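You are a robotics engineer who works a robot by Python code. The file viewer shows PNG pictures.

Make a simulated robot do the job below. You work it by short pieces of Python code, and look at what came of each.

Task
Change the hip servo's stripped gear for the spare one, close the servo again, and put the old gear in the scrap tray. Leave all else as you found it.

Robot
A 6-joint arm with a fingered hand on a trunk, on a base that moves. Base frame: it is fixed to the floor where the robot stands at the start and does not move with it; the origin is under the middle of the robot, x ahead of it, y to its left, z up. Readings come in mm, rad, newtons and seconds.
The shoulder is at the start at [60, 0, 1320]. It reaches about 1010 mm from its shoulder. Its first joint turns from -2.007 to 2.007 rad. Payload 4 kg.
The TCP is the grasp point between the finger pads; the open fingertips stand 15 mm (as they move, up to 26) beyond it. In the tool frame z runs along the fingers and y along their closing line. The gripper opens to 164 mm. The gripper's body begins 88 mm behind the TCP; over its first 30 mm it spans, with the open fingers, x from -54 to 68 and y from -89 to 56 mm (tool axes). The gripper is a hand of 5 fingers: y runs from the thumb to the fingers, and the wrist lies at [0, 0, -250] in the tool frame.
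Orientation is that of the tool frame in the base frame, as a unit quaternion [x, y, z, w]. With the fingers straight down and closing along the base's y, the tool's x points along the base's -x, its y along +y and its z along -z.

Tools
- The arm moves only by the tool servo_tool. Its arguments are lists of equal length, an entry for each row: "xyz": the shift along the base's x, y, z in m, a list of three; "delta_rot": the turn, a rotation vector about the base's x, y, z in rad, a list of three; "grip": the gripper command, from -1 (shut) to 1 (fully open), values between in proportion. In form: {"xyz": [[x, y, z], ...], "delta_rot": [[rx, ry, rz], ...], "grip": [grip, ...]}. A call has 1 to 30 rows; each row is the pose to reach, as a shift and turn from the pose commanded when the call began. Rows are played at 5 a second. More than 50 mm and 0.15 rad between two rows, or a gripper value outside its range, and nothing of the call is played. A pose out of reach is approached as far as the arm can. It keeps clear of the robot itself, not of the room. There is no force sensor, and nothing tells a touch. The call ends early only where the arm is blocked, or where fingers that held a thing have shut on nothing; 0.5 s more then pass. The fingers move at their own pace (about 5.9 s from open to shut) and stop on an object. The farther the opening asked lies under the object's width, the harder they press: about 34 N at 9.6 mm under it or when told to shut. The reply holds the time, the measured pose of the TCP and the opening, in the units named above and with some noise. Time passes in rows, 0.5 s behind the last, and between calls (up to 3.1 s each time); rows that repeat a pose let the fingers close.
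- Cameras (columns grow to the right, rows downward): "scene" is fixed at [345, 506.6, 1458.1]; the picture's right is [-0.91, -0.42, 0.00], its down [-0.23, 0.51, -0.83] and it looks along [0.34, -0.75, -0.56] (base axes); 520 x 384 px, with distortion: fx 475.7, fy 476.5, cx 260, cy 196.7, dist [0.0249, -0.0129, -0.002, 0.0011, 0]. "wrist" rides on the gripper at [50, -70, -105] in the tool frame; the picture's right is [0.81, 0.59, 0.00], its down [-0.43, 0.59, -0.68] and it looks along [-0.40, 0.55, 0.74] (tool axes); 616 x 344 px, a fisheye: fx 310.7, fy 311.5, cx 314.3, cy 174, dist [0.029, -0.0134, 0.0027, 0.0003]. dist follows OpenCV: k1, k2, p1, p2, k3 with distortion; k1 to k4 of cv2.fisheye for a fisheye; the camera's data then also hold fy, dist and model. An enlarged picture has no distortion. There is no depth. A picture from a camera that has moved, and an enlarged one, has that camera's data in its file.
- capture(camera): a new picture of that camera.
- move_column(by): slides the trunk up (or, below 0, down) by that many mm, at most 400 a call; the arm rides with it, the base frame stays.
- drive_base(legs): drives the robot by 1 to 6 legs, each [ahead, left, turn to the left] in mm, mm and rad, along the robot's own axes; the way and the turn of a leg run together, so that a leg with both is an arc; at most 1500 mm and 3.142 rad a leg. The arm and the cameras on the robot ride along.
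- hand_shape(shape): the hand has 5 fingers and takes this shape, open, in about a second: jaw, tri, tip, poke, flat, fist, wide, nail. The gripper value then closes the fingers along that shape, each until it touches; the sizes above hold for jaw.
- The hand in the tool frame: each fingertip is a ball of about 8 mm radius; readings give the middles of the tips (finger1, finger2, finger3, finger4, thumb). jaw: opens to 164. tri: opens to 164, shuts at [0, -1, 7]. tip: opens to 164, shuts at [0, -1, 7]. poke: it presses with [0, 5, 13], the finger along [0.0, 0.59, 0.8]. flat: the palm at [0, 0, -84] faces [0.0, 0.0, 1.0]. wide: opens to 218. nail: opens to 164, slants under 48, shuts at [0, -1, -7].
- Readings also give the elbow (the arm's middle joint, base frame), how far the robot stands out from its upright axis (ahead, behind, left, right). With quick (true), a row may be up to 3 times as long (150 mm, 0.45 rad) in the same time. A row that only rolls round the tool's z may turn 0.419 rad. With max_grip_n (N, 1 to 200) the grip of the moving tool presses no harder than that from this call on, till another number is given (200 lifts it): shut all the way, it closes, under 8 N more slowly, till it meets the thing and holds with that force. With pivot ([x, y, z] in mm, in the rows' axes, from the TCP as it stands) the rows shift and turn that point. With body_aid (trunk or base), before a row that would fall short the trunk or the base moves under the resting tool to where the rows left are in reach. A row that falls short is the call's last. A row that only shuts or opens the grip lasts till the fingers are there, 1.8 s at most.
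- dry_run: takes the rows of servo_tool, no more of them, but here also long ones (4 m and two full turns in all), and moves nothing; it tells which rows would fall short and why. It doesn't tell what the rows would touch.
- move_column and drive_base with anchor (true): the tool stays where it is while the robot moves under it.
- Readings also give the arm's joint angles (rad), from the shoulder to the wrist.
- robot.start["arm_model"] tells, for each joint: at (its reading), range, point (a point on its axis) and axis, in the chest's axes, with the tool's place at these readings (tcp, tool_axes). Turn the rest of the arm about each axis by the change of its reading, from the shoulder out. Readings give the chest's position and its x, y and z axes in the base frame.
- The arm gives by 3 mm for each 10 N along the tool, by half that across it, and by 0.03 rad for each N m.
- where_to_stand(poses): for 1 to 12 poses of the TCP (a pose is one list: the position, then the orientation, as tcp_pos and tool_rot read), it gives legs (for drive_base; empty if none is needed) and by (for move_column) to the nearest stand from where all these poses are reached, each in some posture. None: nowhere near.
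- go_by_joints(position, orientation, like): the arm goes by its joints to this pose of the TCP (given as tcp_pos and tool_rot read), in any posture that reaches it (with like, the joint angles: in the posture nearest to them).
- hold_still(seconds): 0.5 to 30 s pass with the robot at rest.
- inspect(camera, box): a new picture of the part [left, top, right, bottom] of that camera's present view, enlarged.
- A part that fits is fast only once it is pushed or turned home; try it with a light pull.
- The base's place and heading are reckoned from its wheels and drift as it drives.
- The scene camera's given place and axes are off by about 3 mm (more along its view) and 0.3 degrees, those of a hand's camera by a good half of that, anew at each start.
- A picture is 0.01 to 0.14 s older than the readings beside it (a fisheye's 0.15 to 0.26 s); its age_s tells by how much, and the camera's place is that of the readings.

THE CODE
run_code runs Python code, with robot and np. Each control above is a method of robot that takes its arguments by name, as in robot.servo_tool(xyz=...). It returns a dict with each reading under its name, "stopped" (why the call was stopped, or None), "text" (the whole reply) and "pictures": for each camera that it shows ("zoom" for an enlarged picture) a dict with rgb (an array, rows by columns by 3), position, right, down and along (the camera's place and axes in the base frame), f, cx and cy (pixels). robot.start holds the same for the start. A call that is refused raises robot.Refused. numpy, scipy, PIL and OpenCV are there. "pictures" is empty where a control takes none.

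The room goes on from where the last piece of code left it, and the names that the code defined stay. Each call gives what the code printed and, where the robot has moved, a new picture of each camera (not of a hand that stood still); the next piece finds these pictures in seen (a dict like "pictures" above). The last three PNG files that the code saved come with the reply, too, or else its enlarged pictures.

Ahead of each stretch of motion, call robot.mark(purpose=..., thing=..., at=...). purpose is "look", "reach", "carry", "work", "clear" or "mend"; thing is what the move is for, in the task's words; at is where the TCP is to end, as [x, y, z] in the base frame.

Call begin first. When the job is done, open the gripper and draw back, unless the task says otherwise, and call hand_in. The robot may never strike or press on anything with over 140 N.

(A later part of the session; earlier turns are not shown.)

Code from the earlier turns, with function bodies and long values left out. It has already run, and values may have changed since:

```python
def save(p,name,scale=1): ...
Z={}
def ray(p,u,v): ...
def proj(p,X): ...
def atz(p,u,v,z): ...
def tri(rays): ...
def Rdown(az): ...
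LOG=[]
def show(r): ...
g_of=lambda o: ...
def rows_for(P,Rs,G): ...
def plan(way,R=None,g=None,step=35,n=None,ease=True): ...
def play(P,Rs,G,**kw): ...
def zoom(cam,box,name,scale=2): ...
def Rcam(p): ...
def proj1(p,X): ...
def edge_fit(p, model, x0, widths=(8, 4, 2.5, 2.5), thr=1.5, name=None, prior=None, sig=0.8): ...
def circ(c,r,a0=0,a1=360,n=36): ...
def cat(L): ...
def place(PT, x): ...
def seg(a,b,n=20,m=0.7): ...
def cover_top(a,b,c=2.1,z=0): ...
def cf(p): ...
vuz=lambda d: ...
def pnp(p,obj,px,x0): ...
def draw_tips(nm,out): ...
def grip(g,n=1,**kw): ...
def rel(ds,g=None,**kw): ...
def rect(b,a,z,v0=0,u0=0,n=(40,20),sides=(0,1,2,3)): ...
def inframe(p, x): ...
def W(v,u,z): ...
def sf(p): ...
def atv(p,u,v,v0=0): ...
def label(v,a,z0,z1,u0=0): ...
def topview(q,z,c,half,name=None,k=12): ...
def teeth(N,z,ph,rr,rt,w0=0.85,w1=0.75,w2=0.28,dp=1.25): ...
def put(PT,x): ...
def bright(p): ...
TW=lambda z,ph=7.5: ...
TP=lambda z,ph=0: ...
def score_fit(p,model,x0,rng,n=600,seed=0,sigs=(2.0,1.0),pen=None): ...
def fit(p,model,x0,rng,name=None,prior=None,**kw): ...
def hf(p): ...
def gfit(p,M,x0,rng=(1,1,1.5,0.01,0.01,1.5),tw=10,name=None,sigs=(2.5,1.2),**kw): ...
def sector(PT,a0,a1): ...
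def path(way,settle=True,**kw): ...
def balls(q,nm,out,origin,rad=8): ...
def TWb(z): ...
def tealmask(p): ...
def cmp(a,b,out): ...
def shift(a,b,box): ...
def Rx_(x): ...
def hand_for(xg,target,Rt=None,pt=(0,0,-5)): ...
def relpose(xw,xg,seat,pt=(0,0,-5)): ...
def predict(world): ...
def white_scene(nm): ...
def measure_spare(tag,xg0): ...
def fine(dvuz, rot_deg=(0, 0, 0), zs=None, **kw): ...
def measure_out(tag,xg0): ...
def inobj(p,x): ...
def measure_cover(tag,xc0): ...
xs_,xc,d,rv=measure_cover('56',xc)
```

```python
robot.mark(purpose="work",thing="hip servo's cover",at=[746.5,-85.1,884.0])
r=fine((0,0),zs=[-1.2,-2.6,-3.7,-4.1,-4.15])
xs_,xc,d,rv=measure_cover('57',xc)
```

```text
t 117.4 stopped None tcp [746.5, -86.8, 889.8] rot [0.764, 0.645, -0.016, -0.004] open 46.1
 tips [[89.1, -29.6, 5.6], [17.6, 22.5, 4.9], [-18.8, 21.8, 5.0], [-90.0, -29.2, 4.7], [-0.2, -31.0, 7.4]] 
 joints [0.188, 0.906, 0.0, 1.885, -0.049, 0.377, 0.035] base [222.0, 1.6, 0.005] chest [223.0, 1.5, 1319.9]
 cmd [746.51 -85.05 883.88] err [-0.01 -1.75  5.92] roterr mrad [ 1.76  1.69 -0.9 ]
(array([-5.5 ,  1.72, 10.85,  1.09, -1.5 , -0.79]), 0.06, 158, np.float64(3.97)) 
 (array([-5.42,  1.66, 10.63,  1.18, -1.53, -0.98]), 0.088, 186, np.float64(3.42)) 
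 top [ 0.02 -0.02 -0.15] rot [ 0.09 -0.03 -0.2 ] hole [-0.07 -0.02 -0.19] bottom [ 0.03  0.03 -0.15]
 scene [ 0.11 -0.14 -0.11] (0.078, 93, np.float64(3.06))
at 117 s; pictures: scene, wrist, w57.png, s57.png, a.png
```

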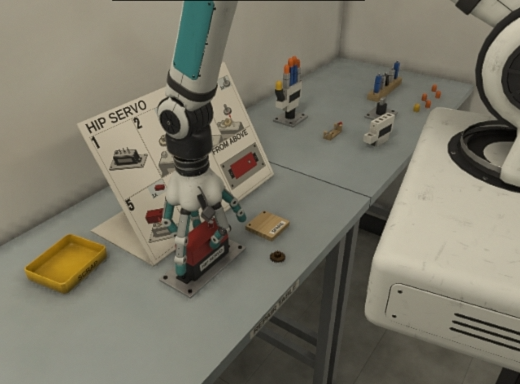

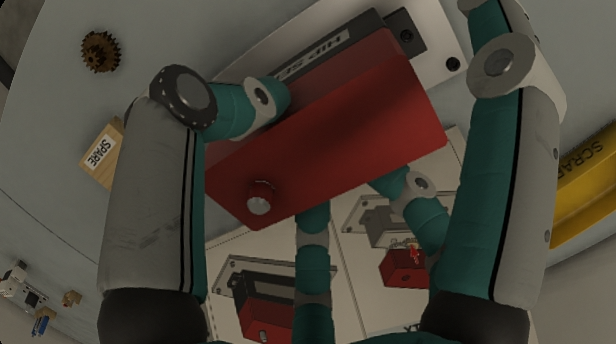

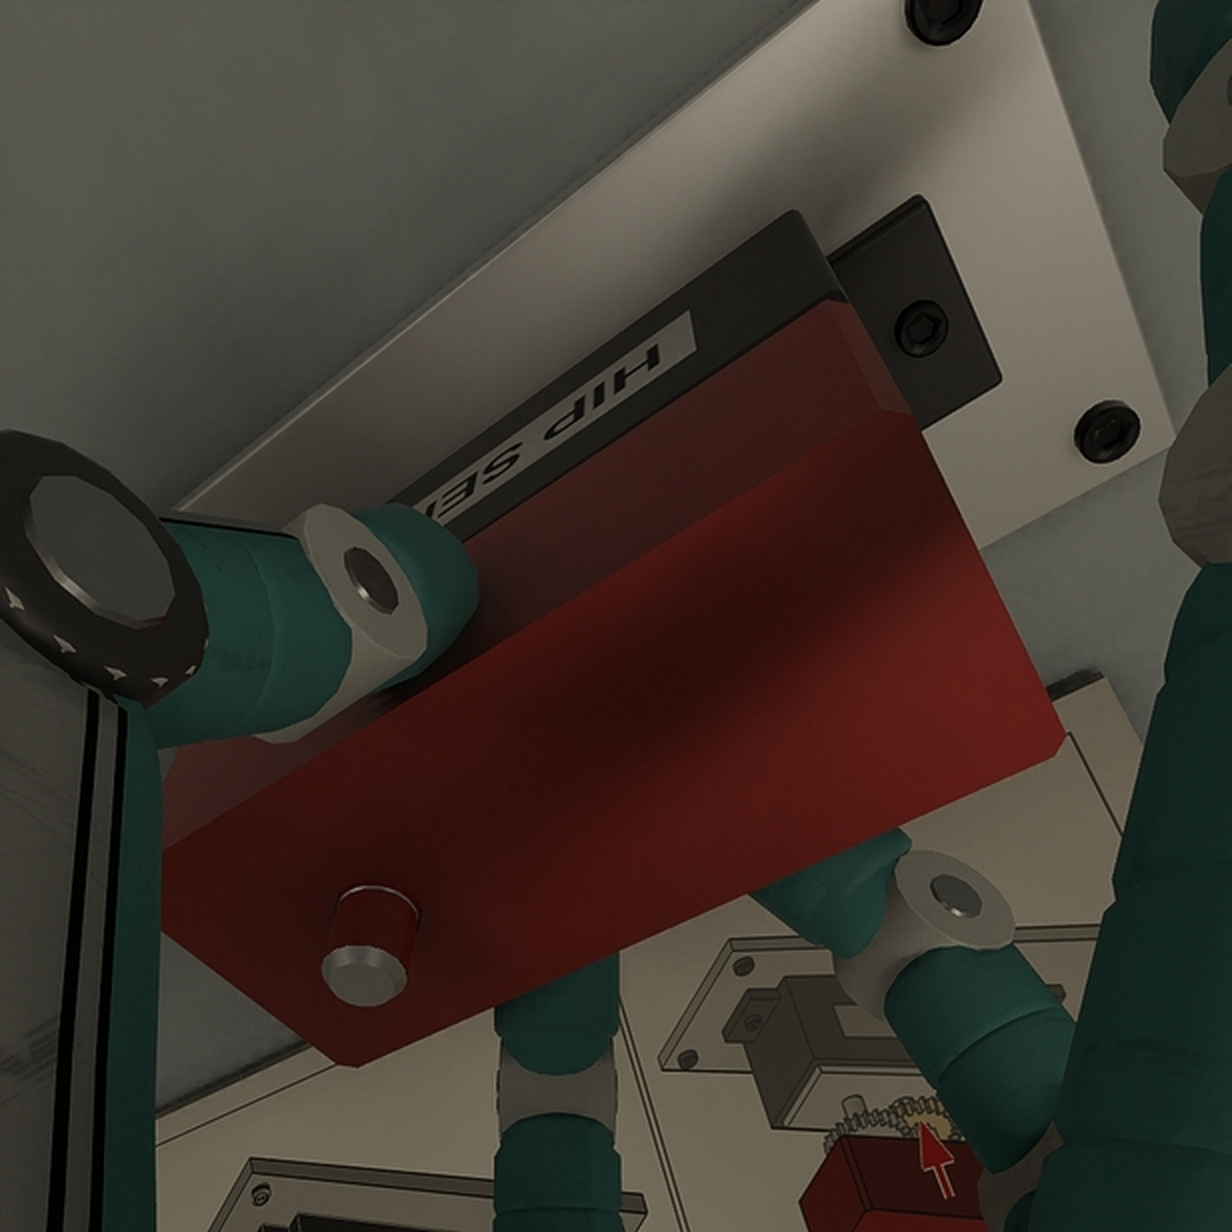

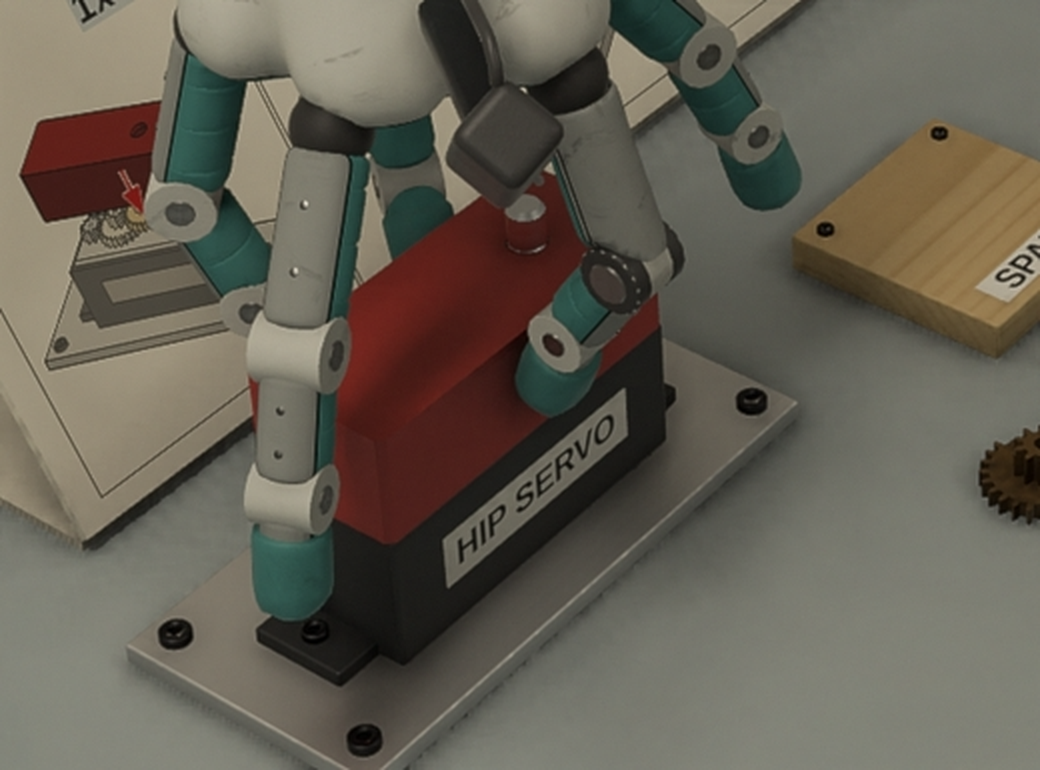

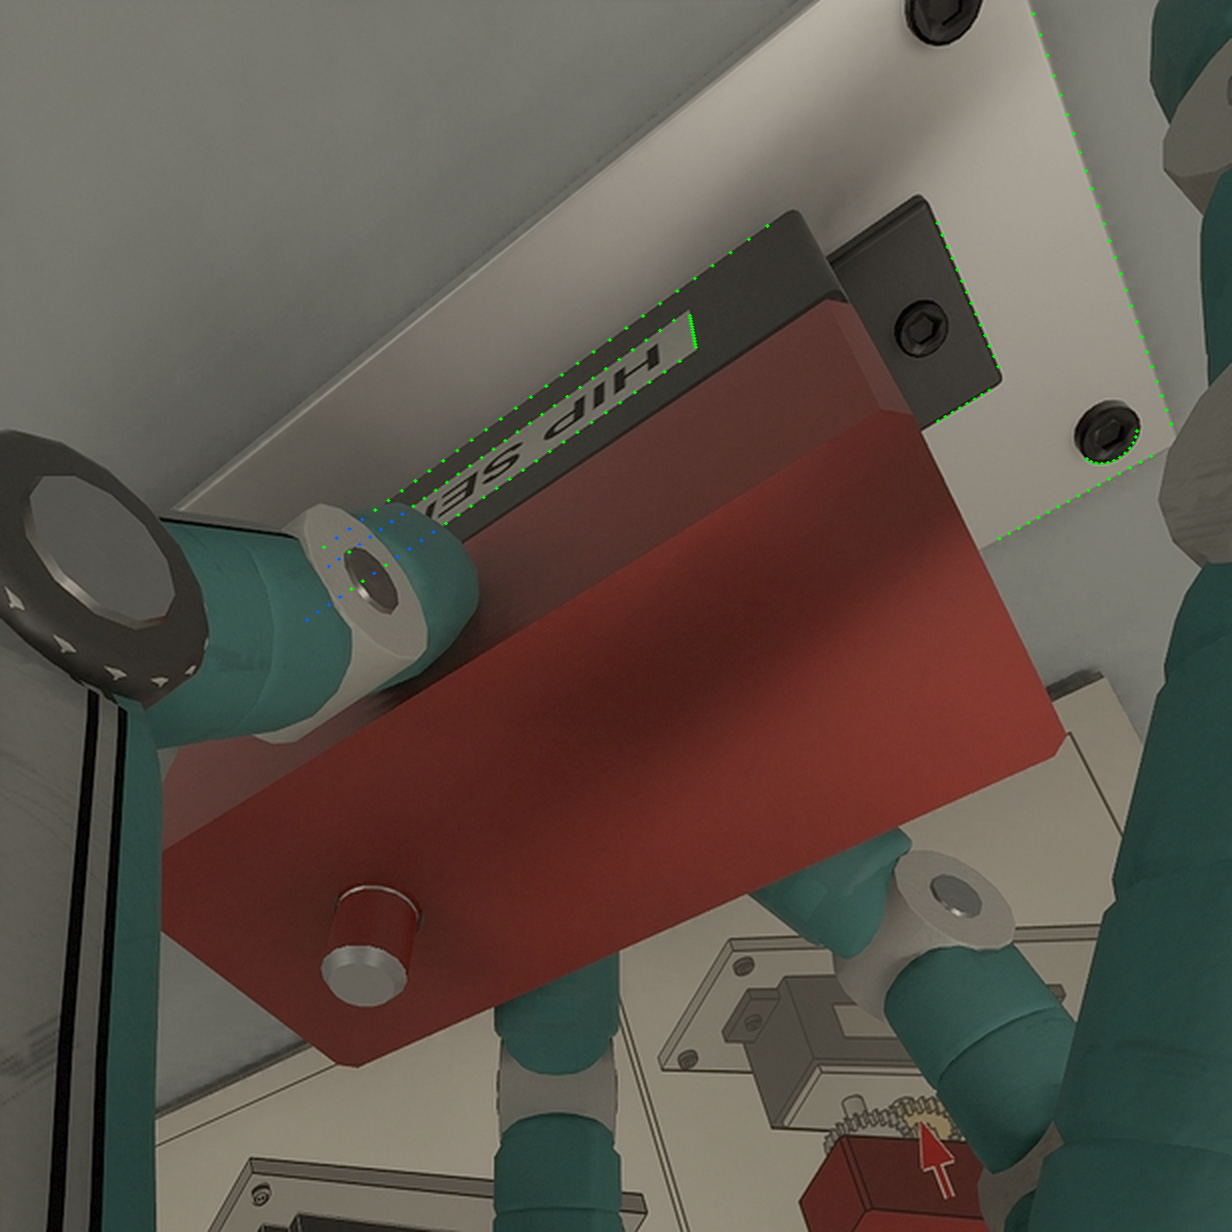

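```python
robot.mark(purpose="work",thing="hip servo's cover",at=[746.5,-85.1,890.1])
r=fine((0,0),zs=[1.8,3.8,5.2,5.9,6.15,6.2])
xs_,xc,d,rv=measure_cover('58',xc)
```

```text
t 118.7 stopped None tcp [745.3, -86.4, 891.6] rot [0.764, 0.645, -0.015, -0.005] open 45.8
 tips [[89.1, -29.6, 5.6], [17.6, 22.5, 4.9], [-18.4, 23.0, 5.3], [-90.0, -29.2, 4.7], [-0.2, -31.0, 7.4]] 
 joints [0.188, 0.897, 0.0, 1.894, -0.049, 0.375, 0.035] base [222.1, 1.6, 0.005] chest [224.4, 1.3, 1318.6]
 cmd [746.51 -85.05 890.08] err [-1.21 -1.35  1.52] roterr mrad [ 4.58  1.45 -0.94]
(array([-5.64,  1.72, 10.22,  1.08, -1.61, -0.75]), 0.062, 159, np.float64(4.02)) 
 (array([-5.54,  1.65,  9.99,  1.19, -1.62, -0.94]), 0.087, 189, np.float64(3.48)) 
 top [ 0.03 -0.04 -0.16] rot [ 0.11 -0.01 -0.19] hole [-0.05 -0.04 -0.21] bottom [ 0.04  0.02 -0.16]
 scene [ 0.12 -0.15 -0.1 ] (0.083, 99, np.float64(3.21))
at 119 s; pictures: scene, wrist, w58.png, s58.png, a.png
```

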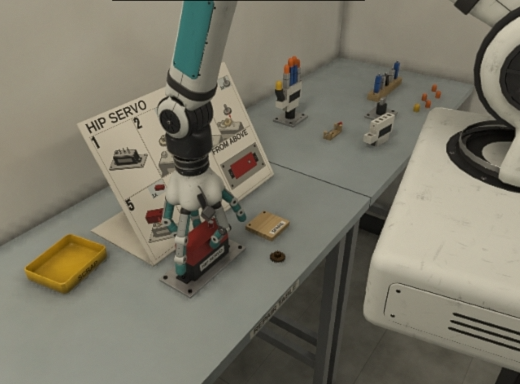

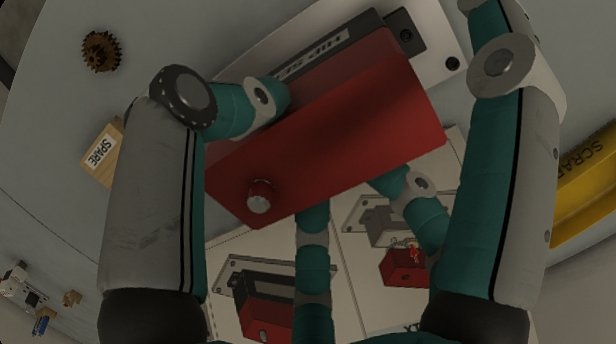

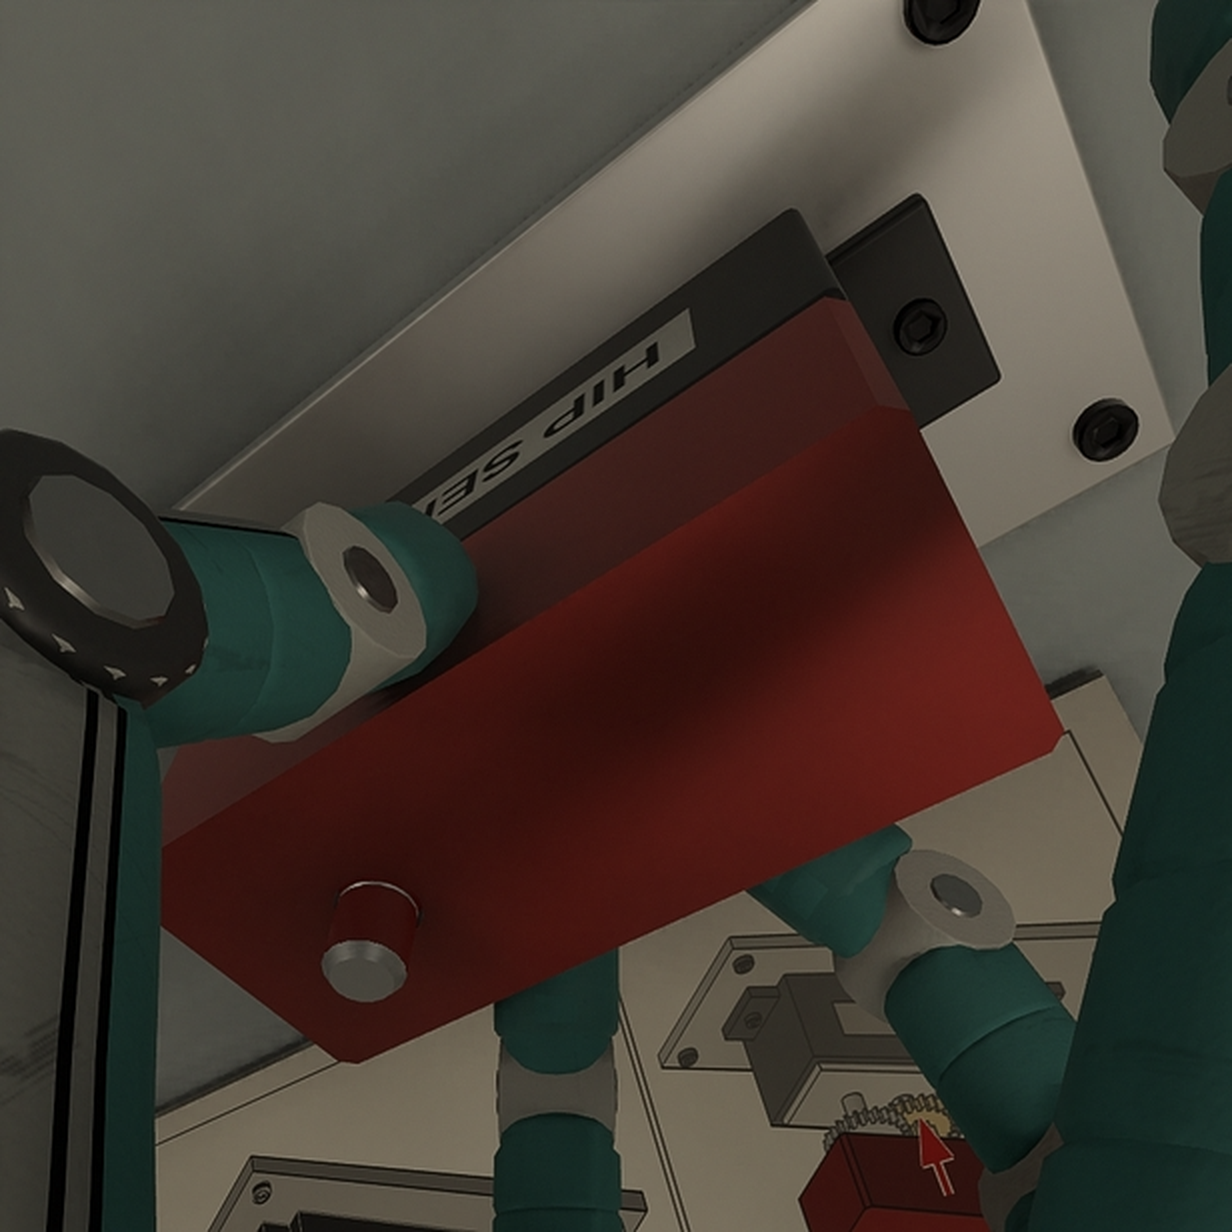

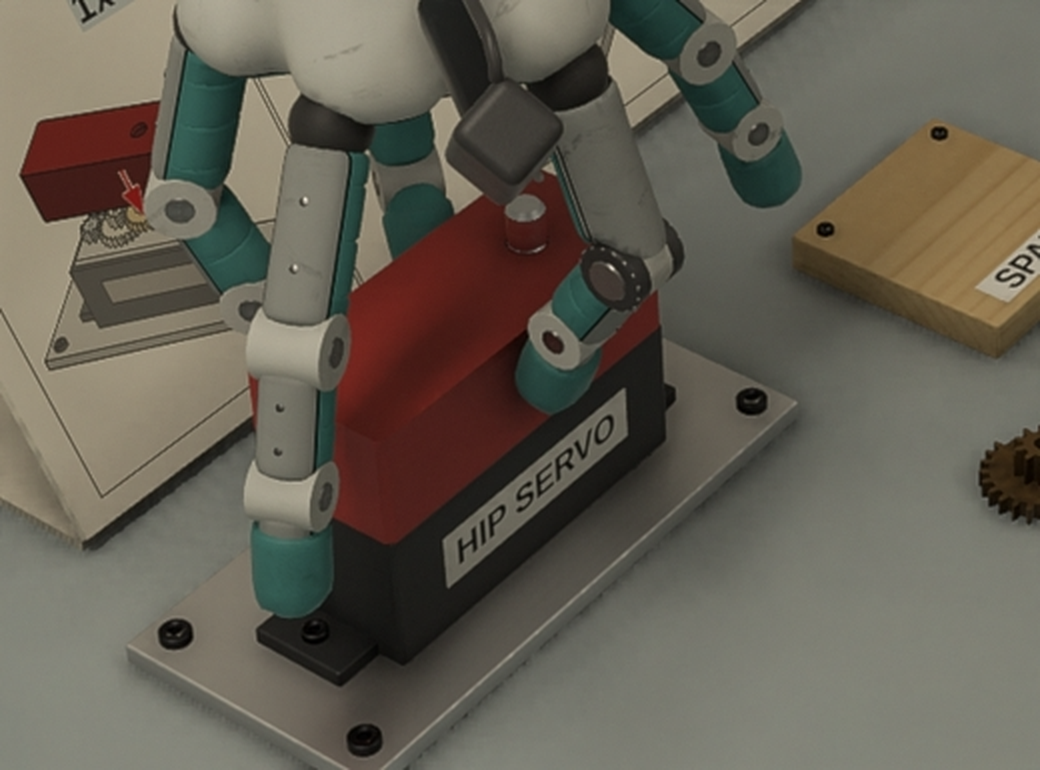

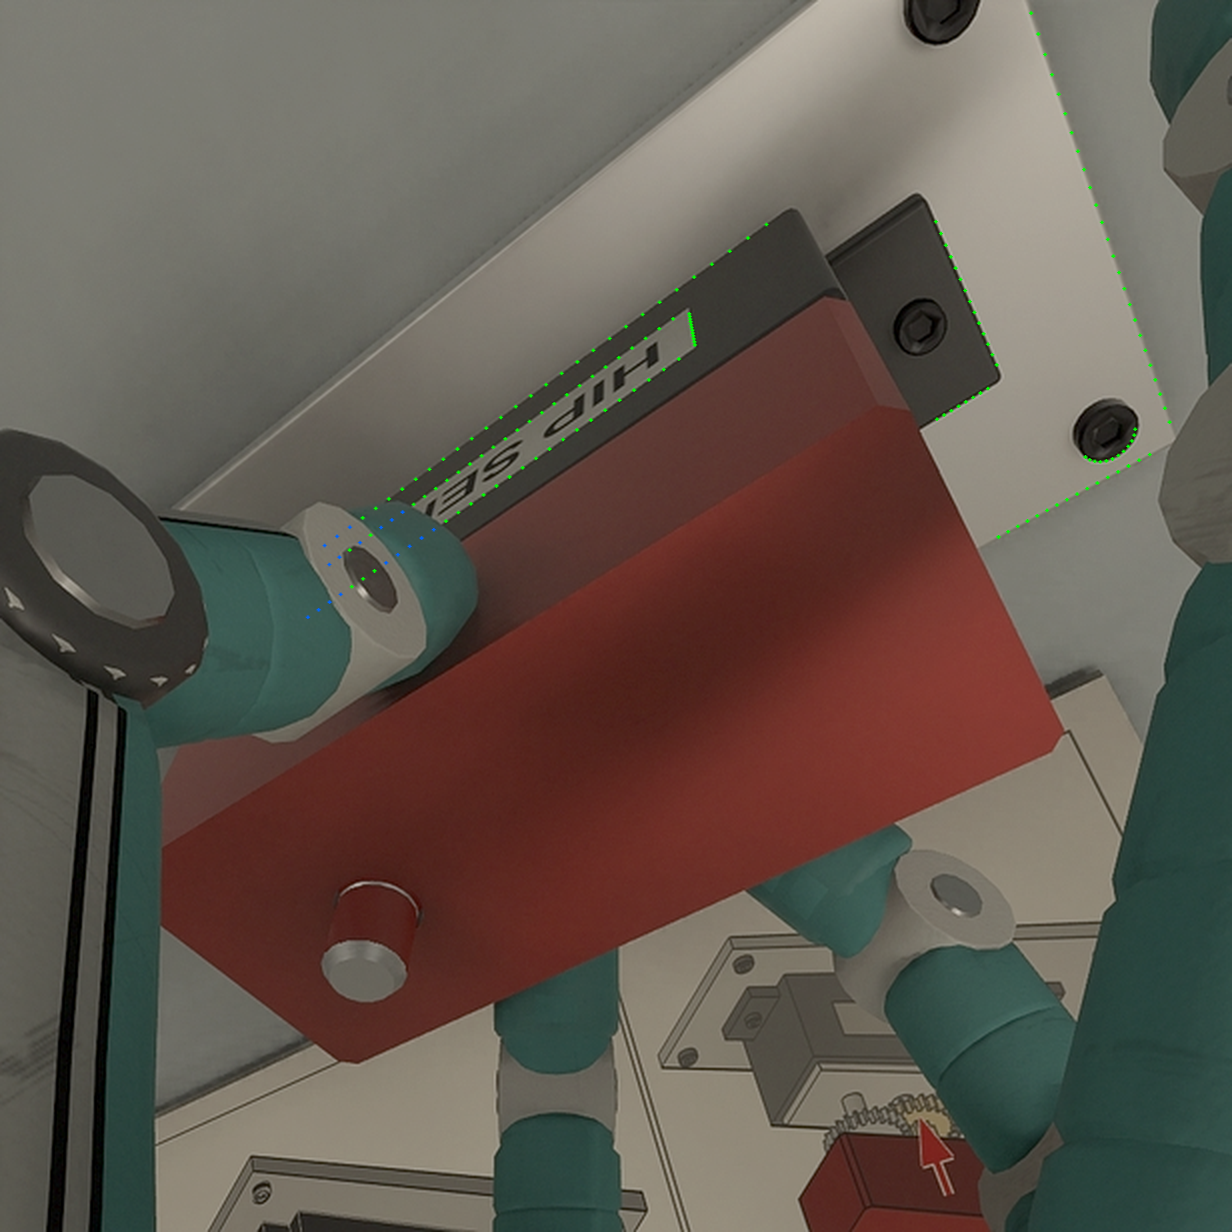

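```python
r=fine((0,0),zs=[0.6,1.05,1.15,1.2])
xs_,xc,d,rv=measure_cover('59',xc)
```

```text
t 119.6 stopped None tcp [745.3, -86.4, 891.6] rot [0.764, 0.645, -0.015, -0.005] open 45.9
 tips [[89.1, -29.6, 5.6], [17.6, 22.5, 4.9], [-18.4, 23.0, 5.3], [-90.0, -29.2, 4.7], [-0.2, -31.0, 7.4]] 
 joints [0.188, 0.897, 0.0, 1.895, -0.049, 0.374, 0.035] base [222.1, 1.6, 0.005] chest [224.5, 1.4, 1318.7]
 cmd [746.51 -85.05 891.28] err [-1.21 -1.35  0.32] roterr mrad [ 4.58  1.45 -0.94]
(array([-5.53,  1.78, 10.07,  1.04, -1.54, -0.76]), 0.064, 158, np.float64(4.02)) 
 (array([-5.41,  1.67,  9.76,  1.17, -1.56, -0.94]), 0.093, 191, np.float64(3.5)) 
 top [ 0.06 -0.08 -0.24] rot [ 0.14 -0.02 -0.19] hole [-0.03 -0.08 -0.3 ] bottom [ 0.07 -0.   -0.24]
 scene [ 0.19 -0.22 -0.09] (0.086, 101, np.float64(3.22))
at 120 s; pictures: scene, wrist, w59.png, s59.png, a.png
```

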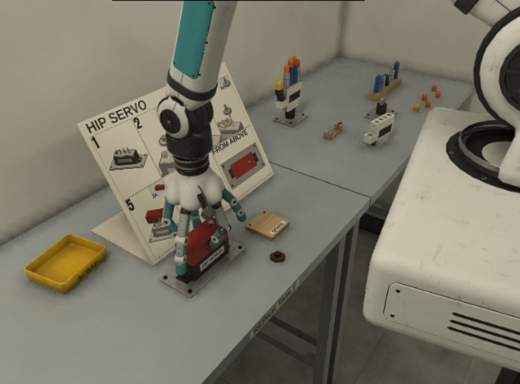

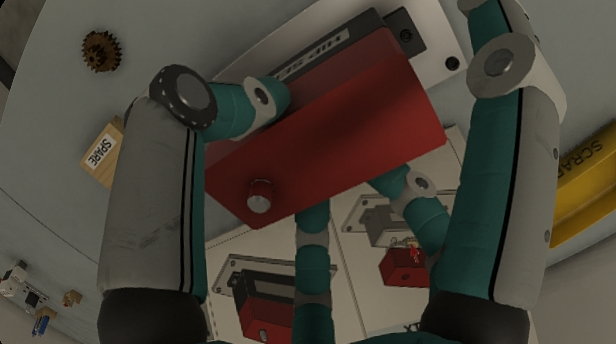

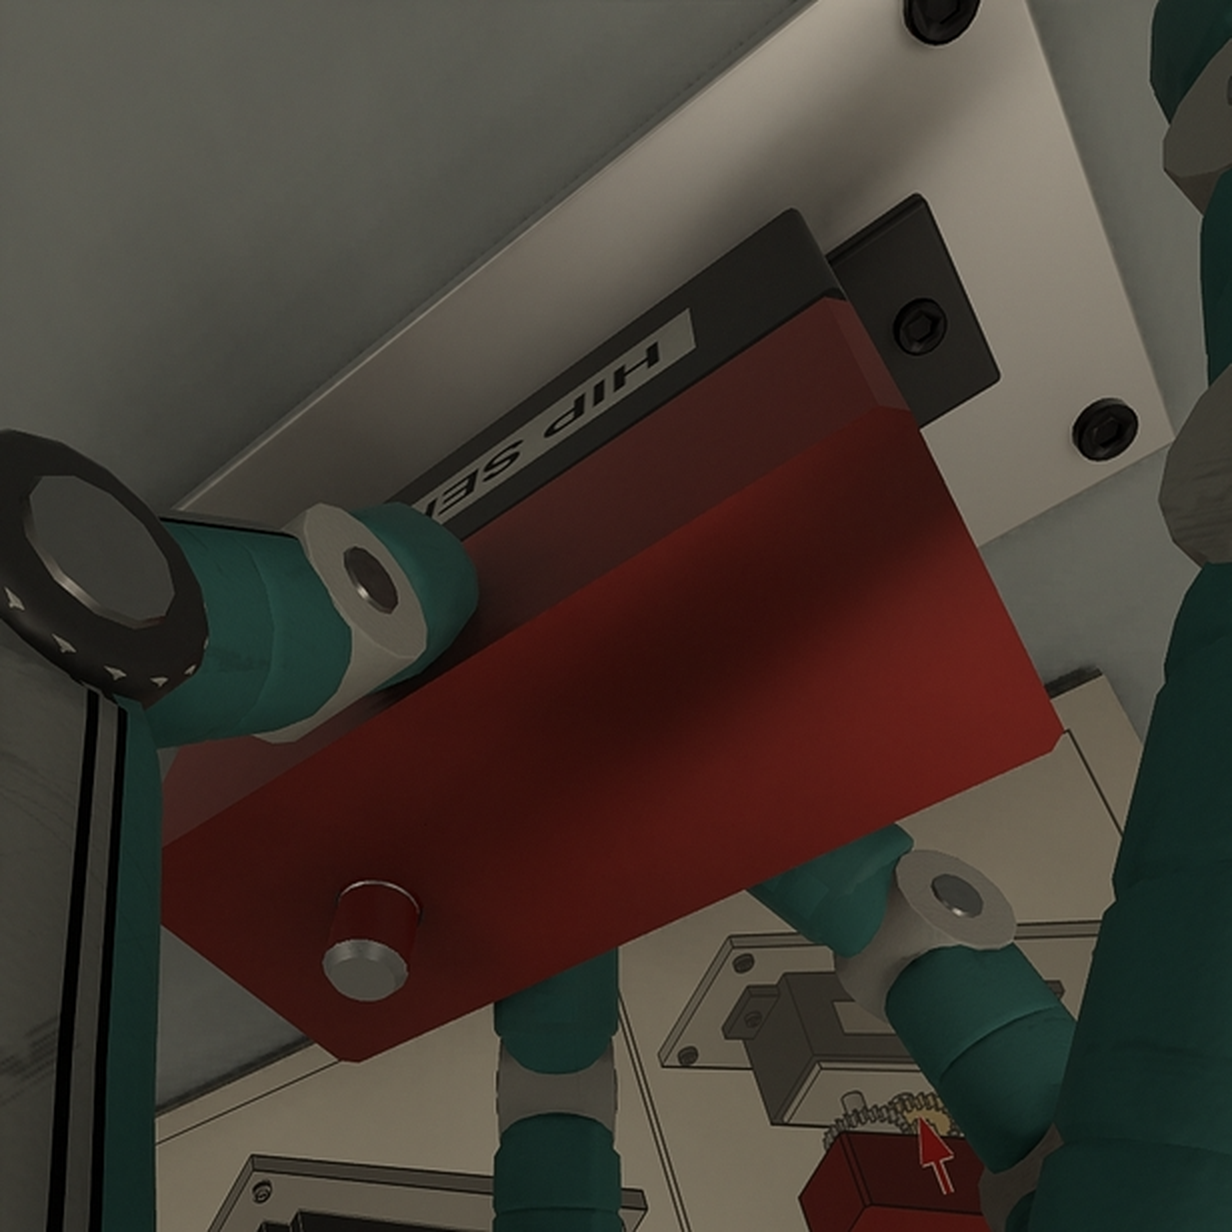

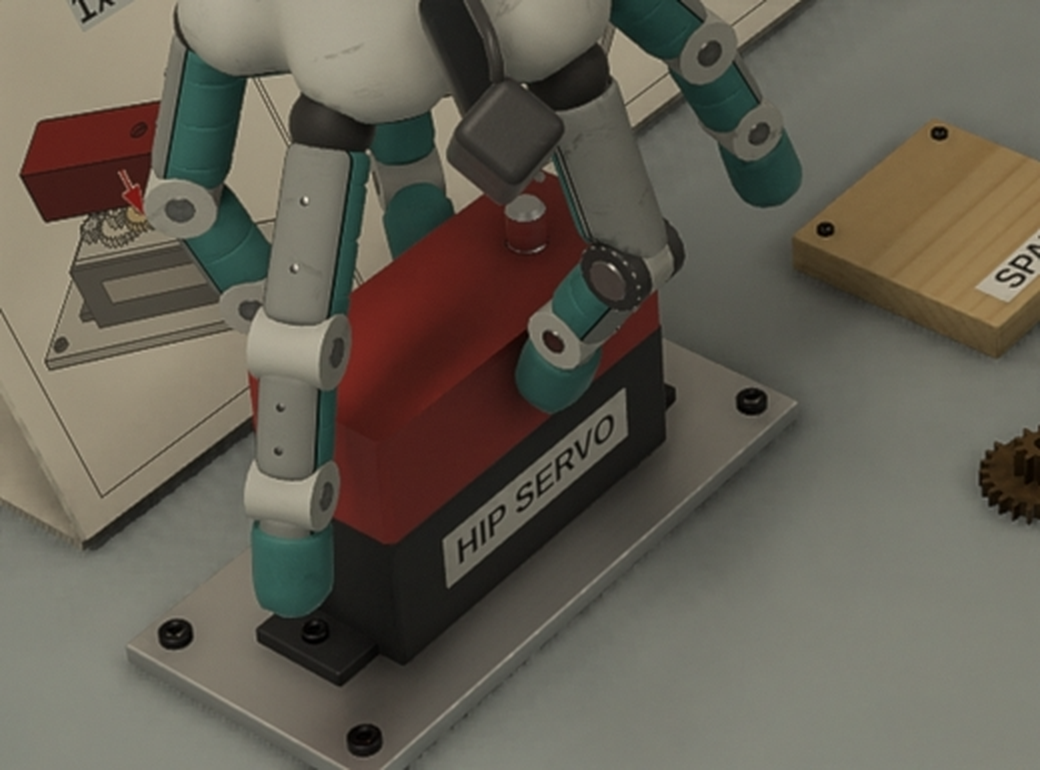

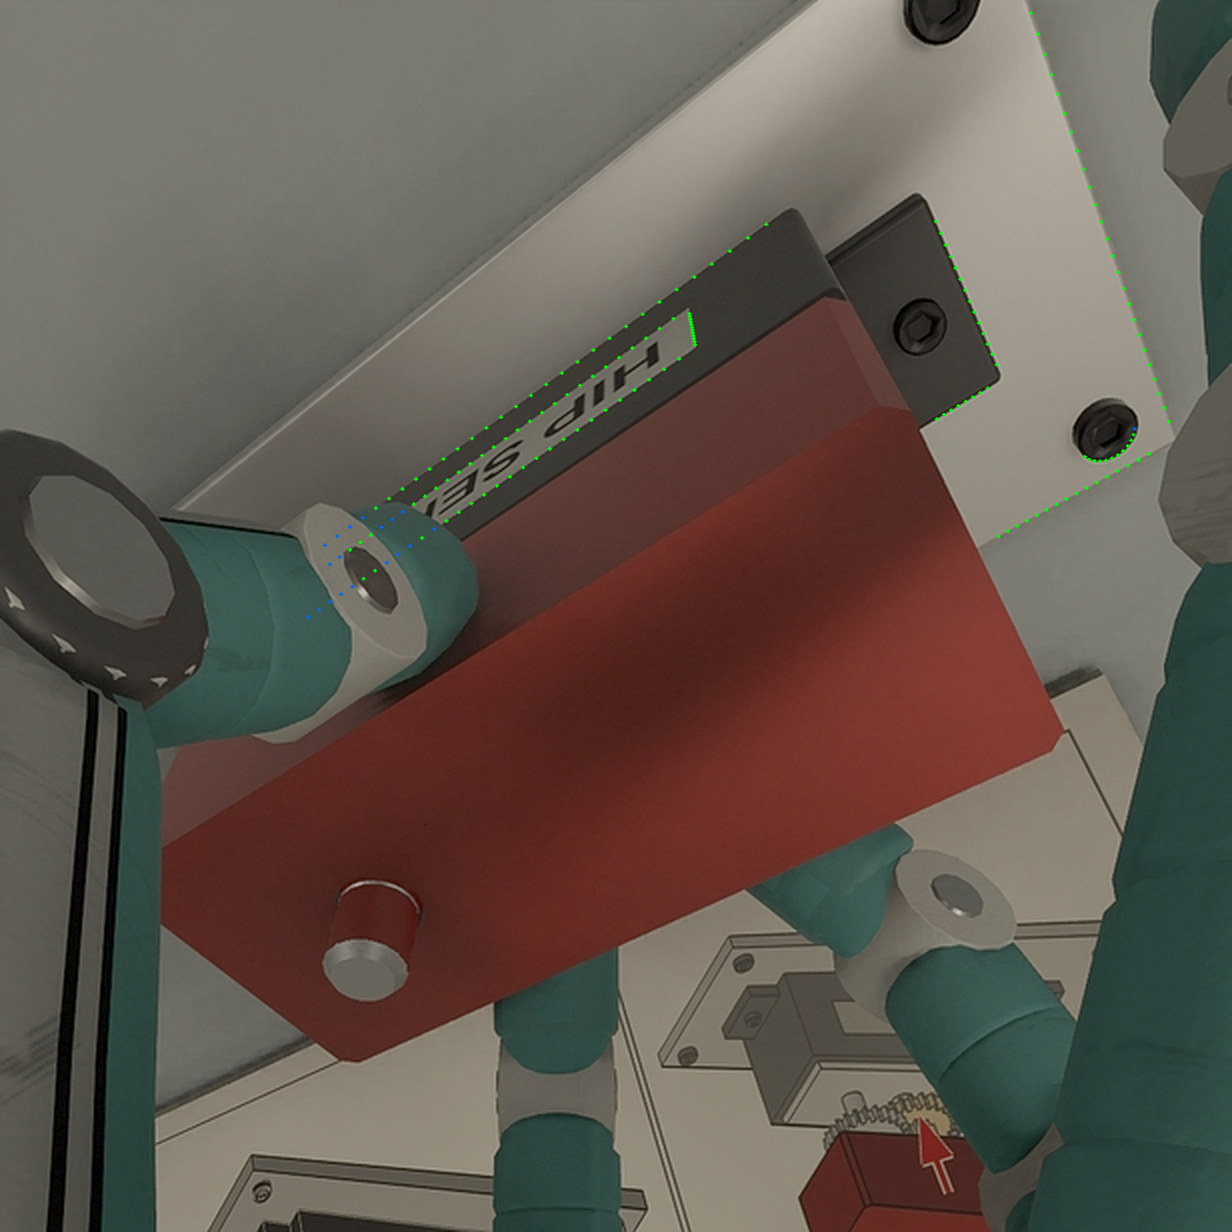

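```python
for i,r in enumerate(LOG[:24]):
    print(i,r['time_s'],np.round(r['tcp_pos'],1),r['opening'],r['shape'],r['fingertips'][1:3],r['fingertips'][4])
print({k:(v.get('k'),v.get('cam')) for k,v in Z.items()})
```

```text
0 0.9 [ 331.9 -357.  1036.8] 163.7 tri [[53.0, 73.9, 6.9], [-53.0, 72.3, 7.8]] [-0.3, -89.8, 7.2]
1 2.7 [ 558.2 -353.7 1036. ] 164.1 tri [[53.0, 73.9, 6.9], [-53.0, 72.3, 7.8]] [-0.3, -89.8, 7.2]
2 7.1 [743.6 -87.3 961.7] 79.3 tri [[28.1, 38.5, 7.1], [-28.0, 39.3, 7.6]] [-0.8, -47.9, 6.8]
3 8.4 [741.1 -84.2 893.2] 63.4 tri [[23.9, 31.9, 6.1], [-23.0, 32.1, 7.2]] [-1.1, -39.0, 7.8]
4 10.1 [741.1 -84.2 893.1] 46.1 tri [[17.8, 26.3, 6.3], [-17.4, 27.1, 6.1]] [0.0, -27.3, 5.7]
5 12.3 [742.6 -84.5 951.8] 46.0 tri [[17.8, 26.3, 6.3], [-17.4, 27.1, 6.1]] [-0.2, -28.2, 6.5]
6 15.2 [722.3  98.1 847.8] 45.7 tri [[17.5, 24.8, 6.1], [-18.2, 24.2, 5.8]] [-0.2, -28.2, 6.5]
7 16.7 [722.   98.1 848. ] 63.5 tri [[23.1, 32.5, 6.1], [-22.9, 32.4, 7.1]] [-0.3, -39.0, 5.2]
8 19.7 [ 734.1 -109.6  933.5] 28.8 tri [[12.9, 17.4, 7.3], [-13.3, 18.1, 7.5]] [-0.4, -22.7, 7.3]
9 20.7 [ 735.6 -109.4  910.1] 19.5 tri [[9.5, 13.8, 6.2], [-10.0, 12.9, 5.3]] [-0.5, -16.2, 6.4]
10 22.2 [ 735.6 -109.4  910.1] 5.5 tri [[5.5, 9.0, 6.2], [-6.2, 8.3, 6.3]] [-0.3, -9.1, 5.8]
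11 24.0 [ 735.4 -109.   939.8] 5.5 tri [[5.5, 9.0, 6.2], [-6.2, 8.3, 6.3]] [-0.3, -9.1, 5.8]
12 26.6 [629.9 -90.8 845.9] 5.5 tri [[5.5, 9.0, 6.2], [-6.2, 8.3, 6.3]] [-0.3, -9.1, 5.8]
13 28.1 [629.7 -90.8 845.4] 21.9 tri [[11.2, 15.3, 5.5], [-11.5, 15.2, 6.6]] [-0.5, -19.1, 6.9]
14 30.9 [739.1 -88.4 911.9] 21.9 tri [[11.2, 15.3, 5.5], [-11.5, 15.2, 6.6]] [-0.5, -19.1, 6.9]
15 32.0 [739.5 -87.1 898. ] 21.9 tri [[11.2, 15.3, 5.5], [-11.5, 15.2, 6.6]] [-0.5, -19.1, 6.9]
16 33.5 [739.3 -88.1 900.7] 10.5 tri [[6.9, 10.9, 6.0], [-7.9, 11.1, 6.5]] [0.4, -10.6, 6.1]
17 35.6 [739.9 -87.9 928.3] 9.1 tri [[6.9, 6.3, 3.5], [-6.3, 7.2, 4.8]] [0.4, -6.1, 3.9]
18 35.9 [740.  -87.9 928.2] 9.1 tri [[5.9, 8.1, 4.3], [-6.3, 7.2, 4.8]] [0.4, -6.1, 3.9]
19 39.0 [ 617.2 -163.4  846.2] 9.0 tri [[5.8, 6.7, 3.8], [-6.3, 7.2, 4.8]] [0.4, -6.1, 3.9]
20 40.3 [ 617.1 -163.3  846.2] 21.9 tri [[11.1, 15.9, 7.2], [-10.5, 15.9, 6.8]] [-0.1, -19.4, 5.6]
21 43.0 [ 682.1 -244.3  864.8] 21.9 tri [[11.1, 15.9, 7.2], [-10.5, 15.9, 6.8]] [-0.1, -19.4, 5.6]
22 44.7 [ 679.5 -243.   854.1] 21.9 tri [[11.1, 15.9, 7.2], [-10.5, 15.9, 6.8]] [-0.1, -19.4, 5.6]
23 46.0 [ 679.7 -244.7  853. ] 10.0 tri [[8.1, 9.8, 7.5], [-7.6, 10.1, 7.0]] [0.0, -12.4, 5.6]
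{'w0': (None, None), 'w1': (None, None), 's0': (None, None), 's1': (None, None), 's2': (None, None), 's3': (None, None), 'w2': (None, None), 'w3': (None, None), 'w4': (3, 'wrist'), 's4': (3, 'scene'), 'w5': (4, 'wrist'), 's5': (4, 'scene'), 'w6': (5, 'wrist'), 'w7': (6, 'wrist'), 's7': (6, 'scene'), 'w8': (7, 'wrist'), 's8': (7, 'scene'), 's9': (7, 'scene'), 'w9': (8, 'wrist'), 'w10': (9, 'wrist'), 's10': (9, 'scene'), 'w11': (9, 'wrist'), 'w12': (9, 'wrist'), 'w13': (11, 'wrist'), 's13': (11, 'scene'), 'w14': (12, 'wrist'), 's14': (12, 'scene'), 'w15': (13, 'wrist'), 's15': (13, 'scene'), 'w16': (14, 'wrist'), 'w17': (15, 'wrist'), 'w18': (16, 'wrist'), 's18': (16, 'scene'), 'w19': (17, 'wrist'), 'w20': (18, 'wrist'), 's20': (18, 'scene'), 's21': (18, 'scene'), 'w21': (18, 'wrist'), 'w22': (19, 'wrist'), 's22': (19, 'scene'), 'w23': (20, 'wrist'), 's23': (20, 'scene'), 's24': (20, 'scene'), 'w25': (21, 'wrist'), 'w26': (22, 'wrist'), 'w27': (24, 'wrist'), 'w28': (25, 'wrist'), 's28': (25, 'scene'), 's29': (25, 'scene'), 'w30': (28, 'wrist'), 's30': (28, 'scene'), 'w31': (29, 'wrist'), 's31': (29, 'scene'), 'w32': (30, 'wrist'), 'w33': (31, 'wrist'), 's33': (31, 'scene'), 'w34': (33, 'wrist'), 's34': (33, 'scene'), 'w35': (34, 'wrist'), 's35': (34, 'scene'), 'w36': (35, 'wrist'), 'w37': (36, 'wrist'), 'w38': (36, 'wrist'), 's38': (36, 'scene'), 'w39': (37, 'wrist'), 's39': (37, 'scene'), 'w40': (38, 'wrist'), 's40': (38, 'scene'), 'w41': (39, 'wrist'), 's41': (39, 'scene'), 'w42': (40, 'wrist'), 's42': (40, 'scene'), 'w43': (43, 'wrist'), 'w44': (44, 'wrist'), 'w45': (46, 'wrist'), 'w46': (47, 'wrist'), 's46': (47, 'scene'), 'w47': (48, 'wrist'), 's47': (48, 'scene'), 'w48': (49, 'wrist'), 's48': (49, 'scene'), 'w49': (51, 'wrist'), 's49': (51, 'scene'), 'w50': (53, 'wrist'),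 'w51': (54, 'wrist'), 's51': (54, 'scene'), 'w52': (55, 'wrist'), 's52': (55, 'scene'), 'w53': (56, 'wrist'), 's53': (56, 'scene'), 'w54': (57, 'wrist'), 's54': (57, 'scene'), 'w55': (58, 'wrist'), 's55': (58, 'scene'), 'w56': (59, 'wrist'), 's56': (59, 'scene'), 'w57': (60, 'wrist'), 's57': (60, 'scene'), 'w58': (61, 'wrist'), 's58': (61, 'scene'), 'w59': (62, 'wrist'), 's59': (62, 'scene')}
at 120 s; pictures: none, as the robot has not moved
```

```python
from PIL import Image
def mont(names,fn,sz=600,cols=3):
    ims=[Image.fromarray(np.array(Z[n]['rgb']).astype('uint8')) for n in names]
    rows=(len(ims)+cols-1)//cols;M_=Image.new('RGB',(sz*cols,sz*rows))
    for i,im in enumerate(ims):
        s=sz/max(im.size);im=im.resize((int(im.size[0]*s),int(im.size[1]*s)),Image.LANCZOS)
        im=Image.fromarray((255*(np.array(im)/255)**0.7).astype('uint8'));M_.paste(im,((i%cols)*sz,(i//cols)*sz))
    M_.save(fn)
mont(['w33','w34','w36','s33','s34','s35'],'m1.png')
mont(['w18','w19','w20','s18','s20','s23'],'m2.png')
mont(['w26','w27','w28','w23','s28','s24'],'m3.png')
```

```text
at 120 s; pictures: m1.png, m2.png, m3.png
```

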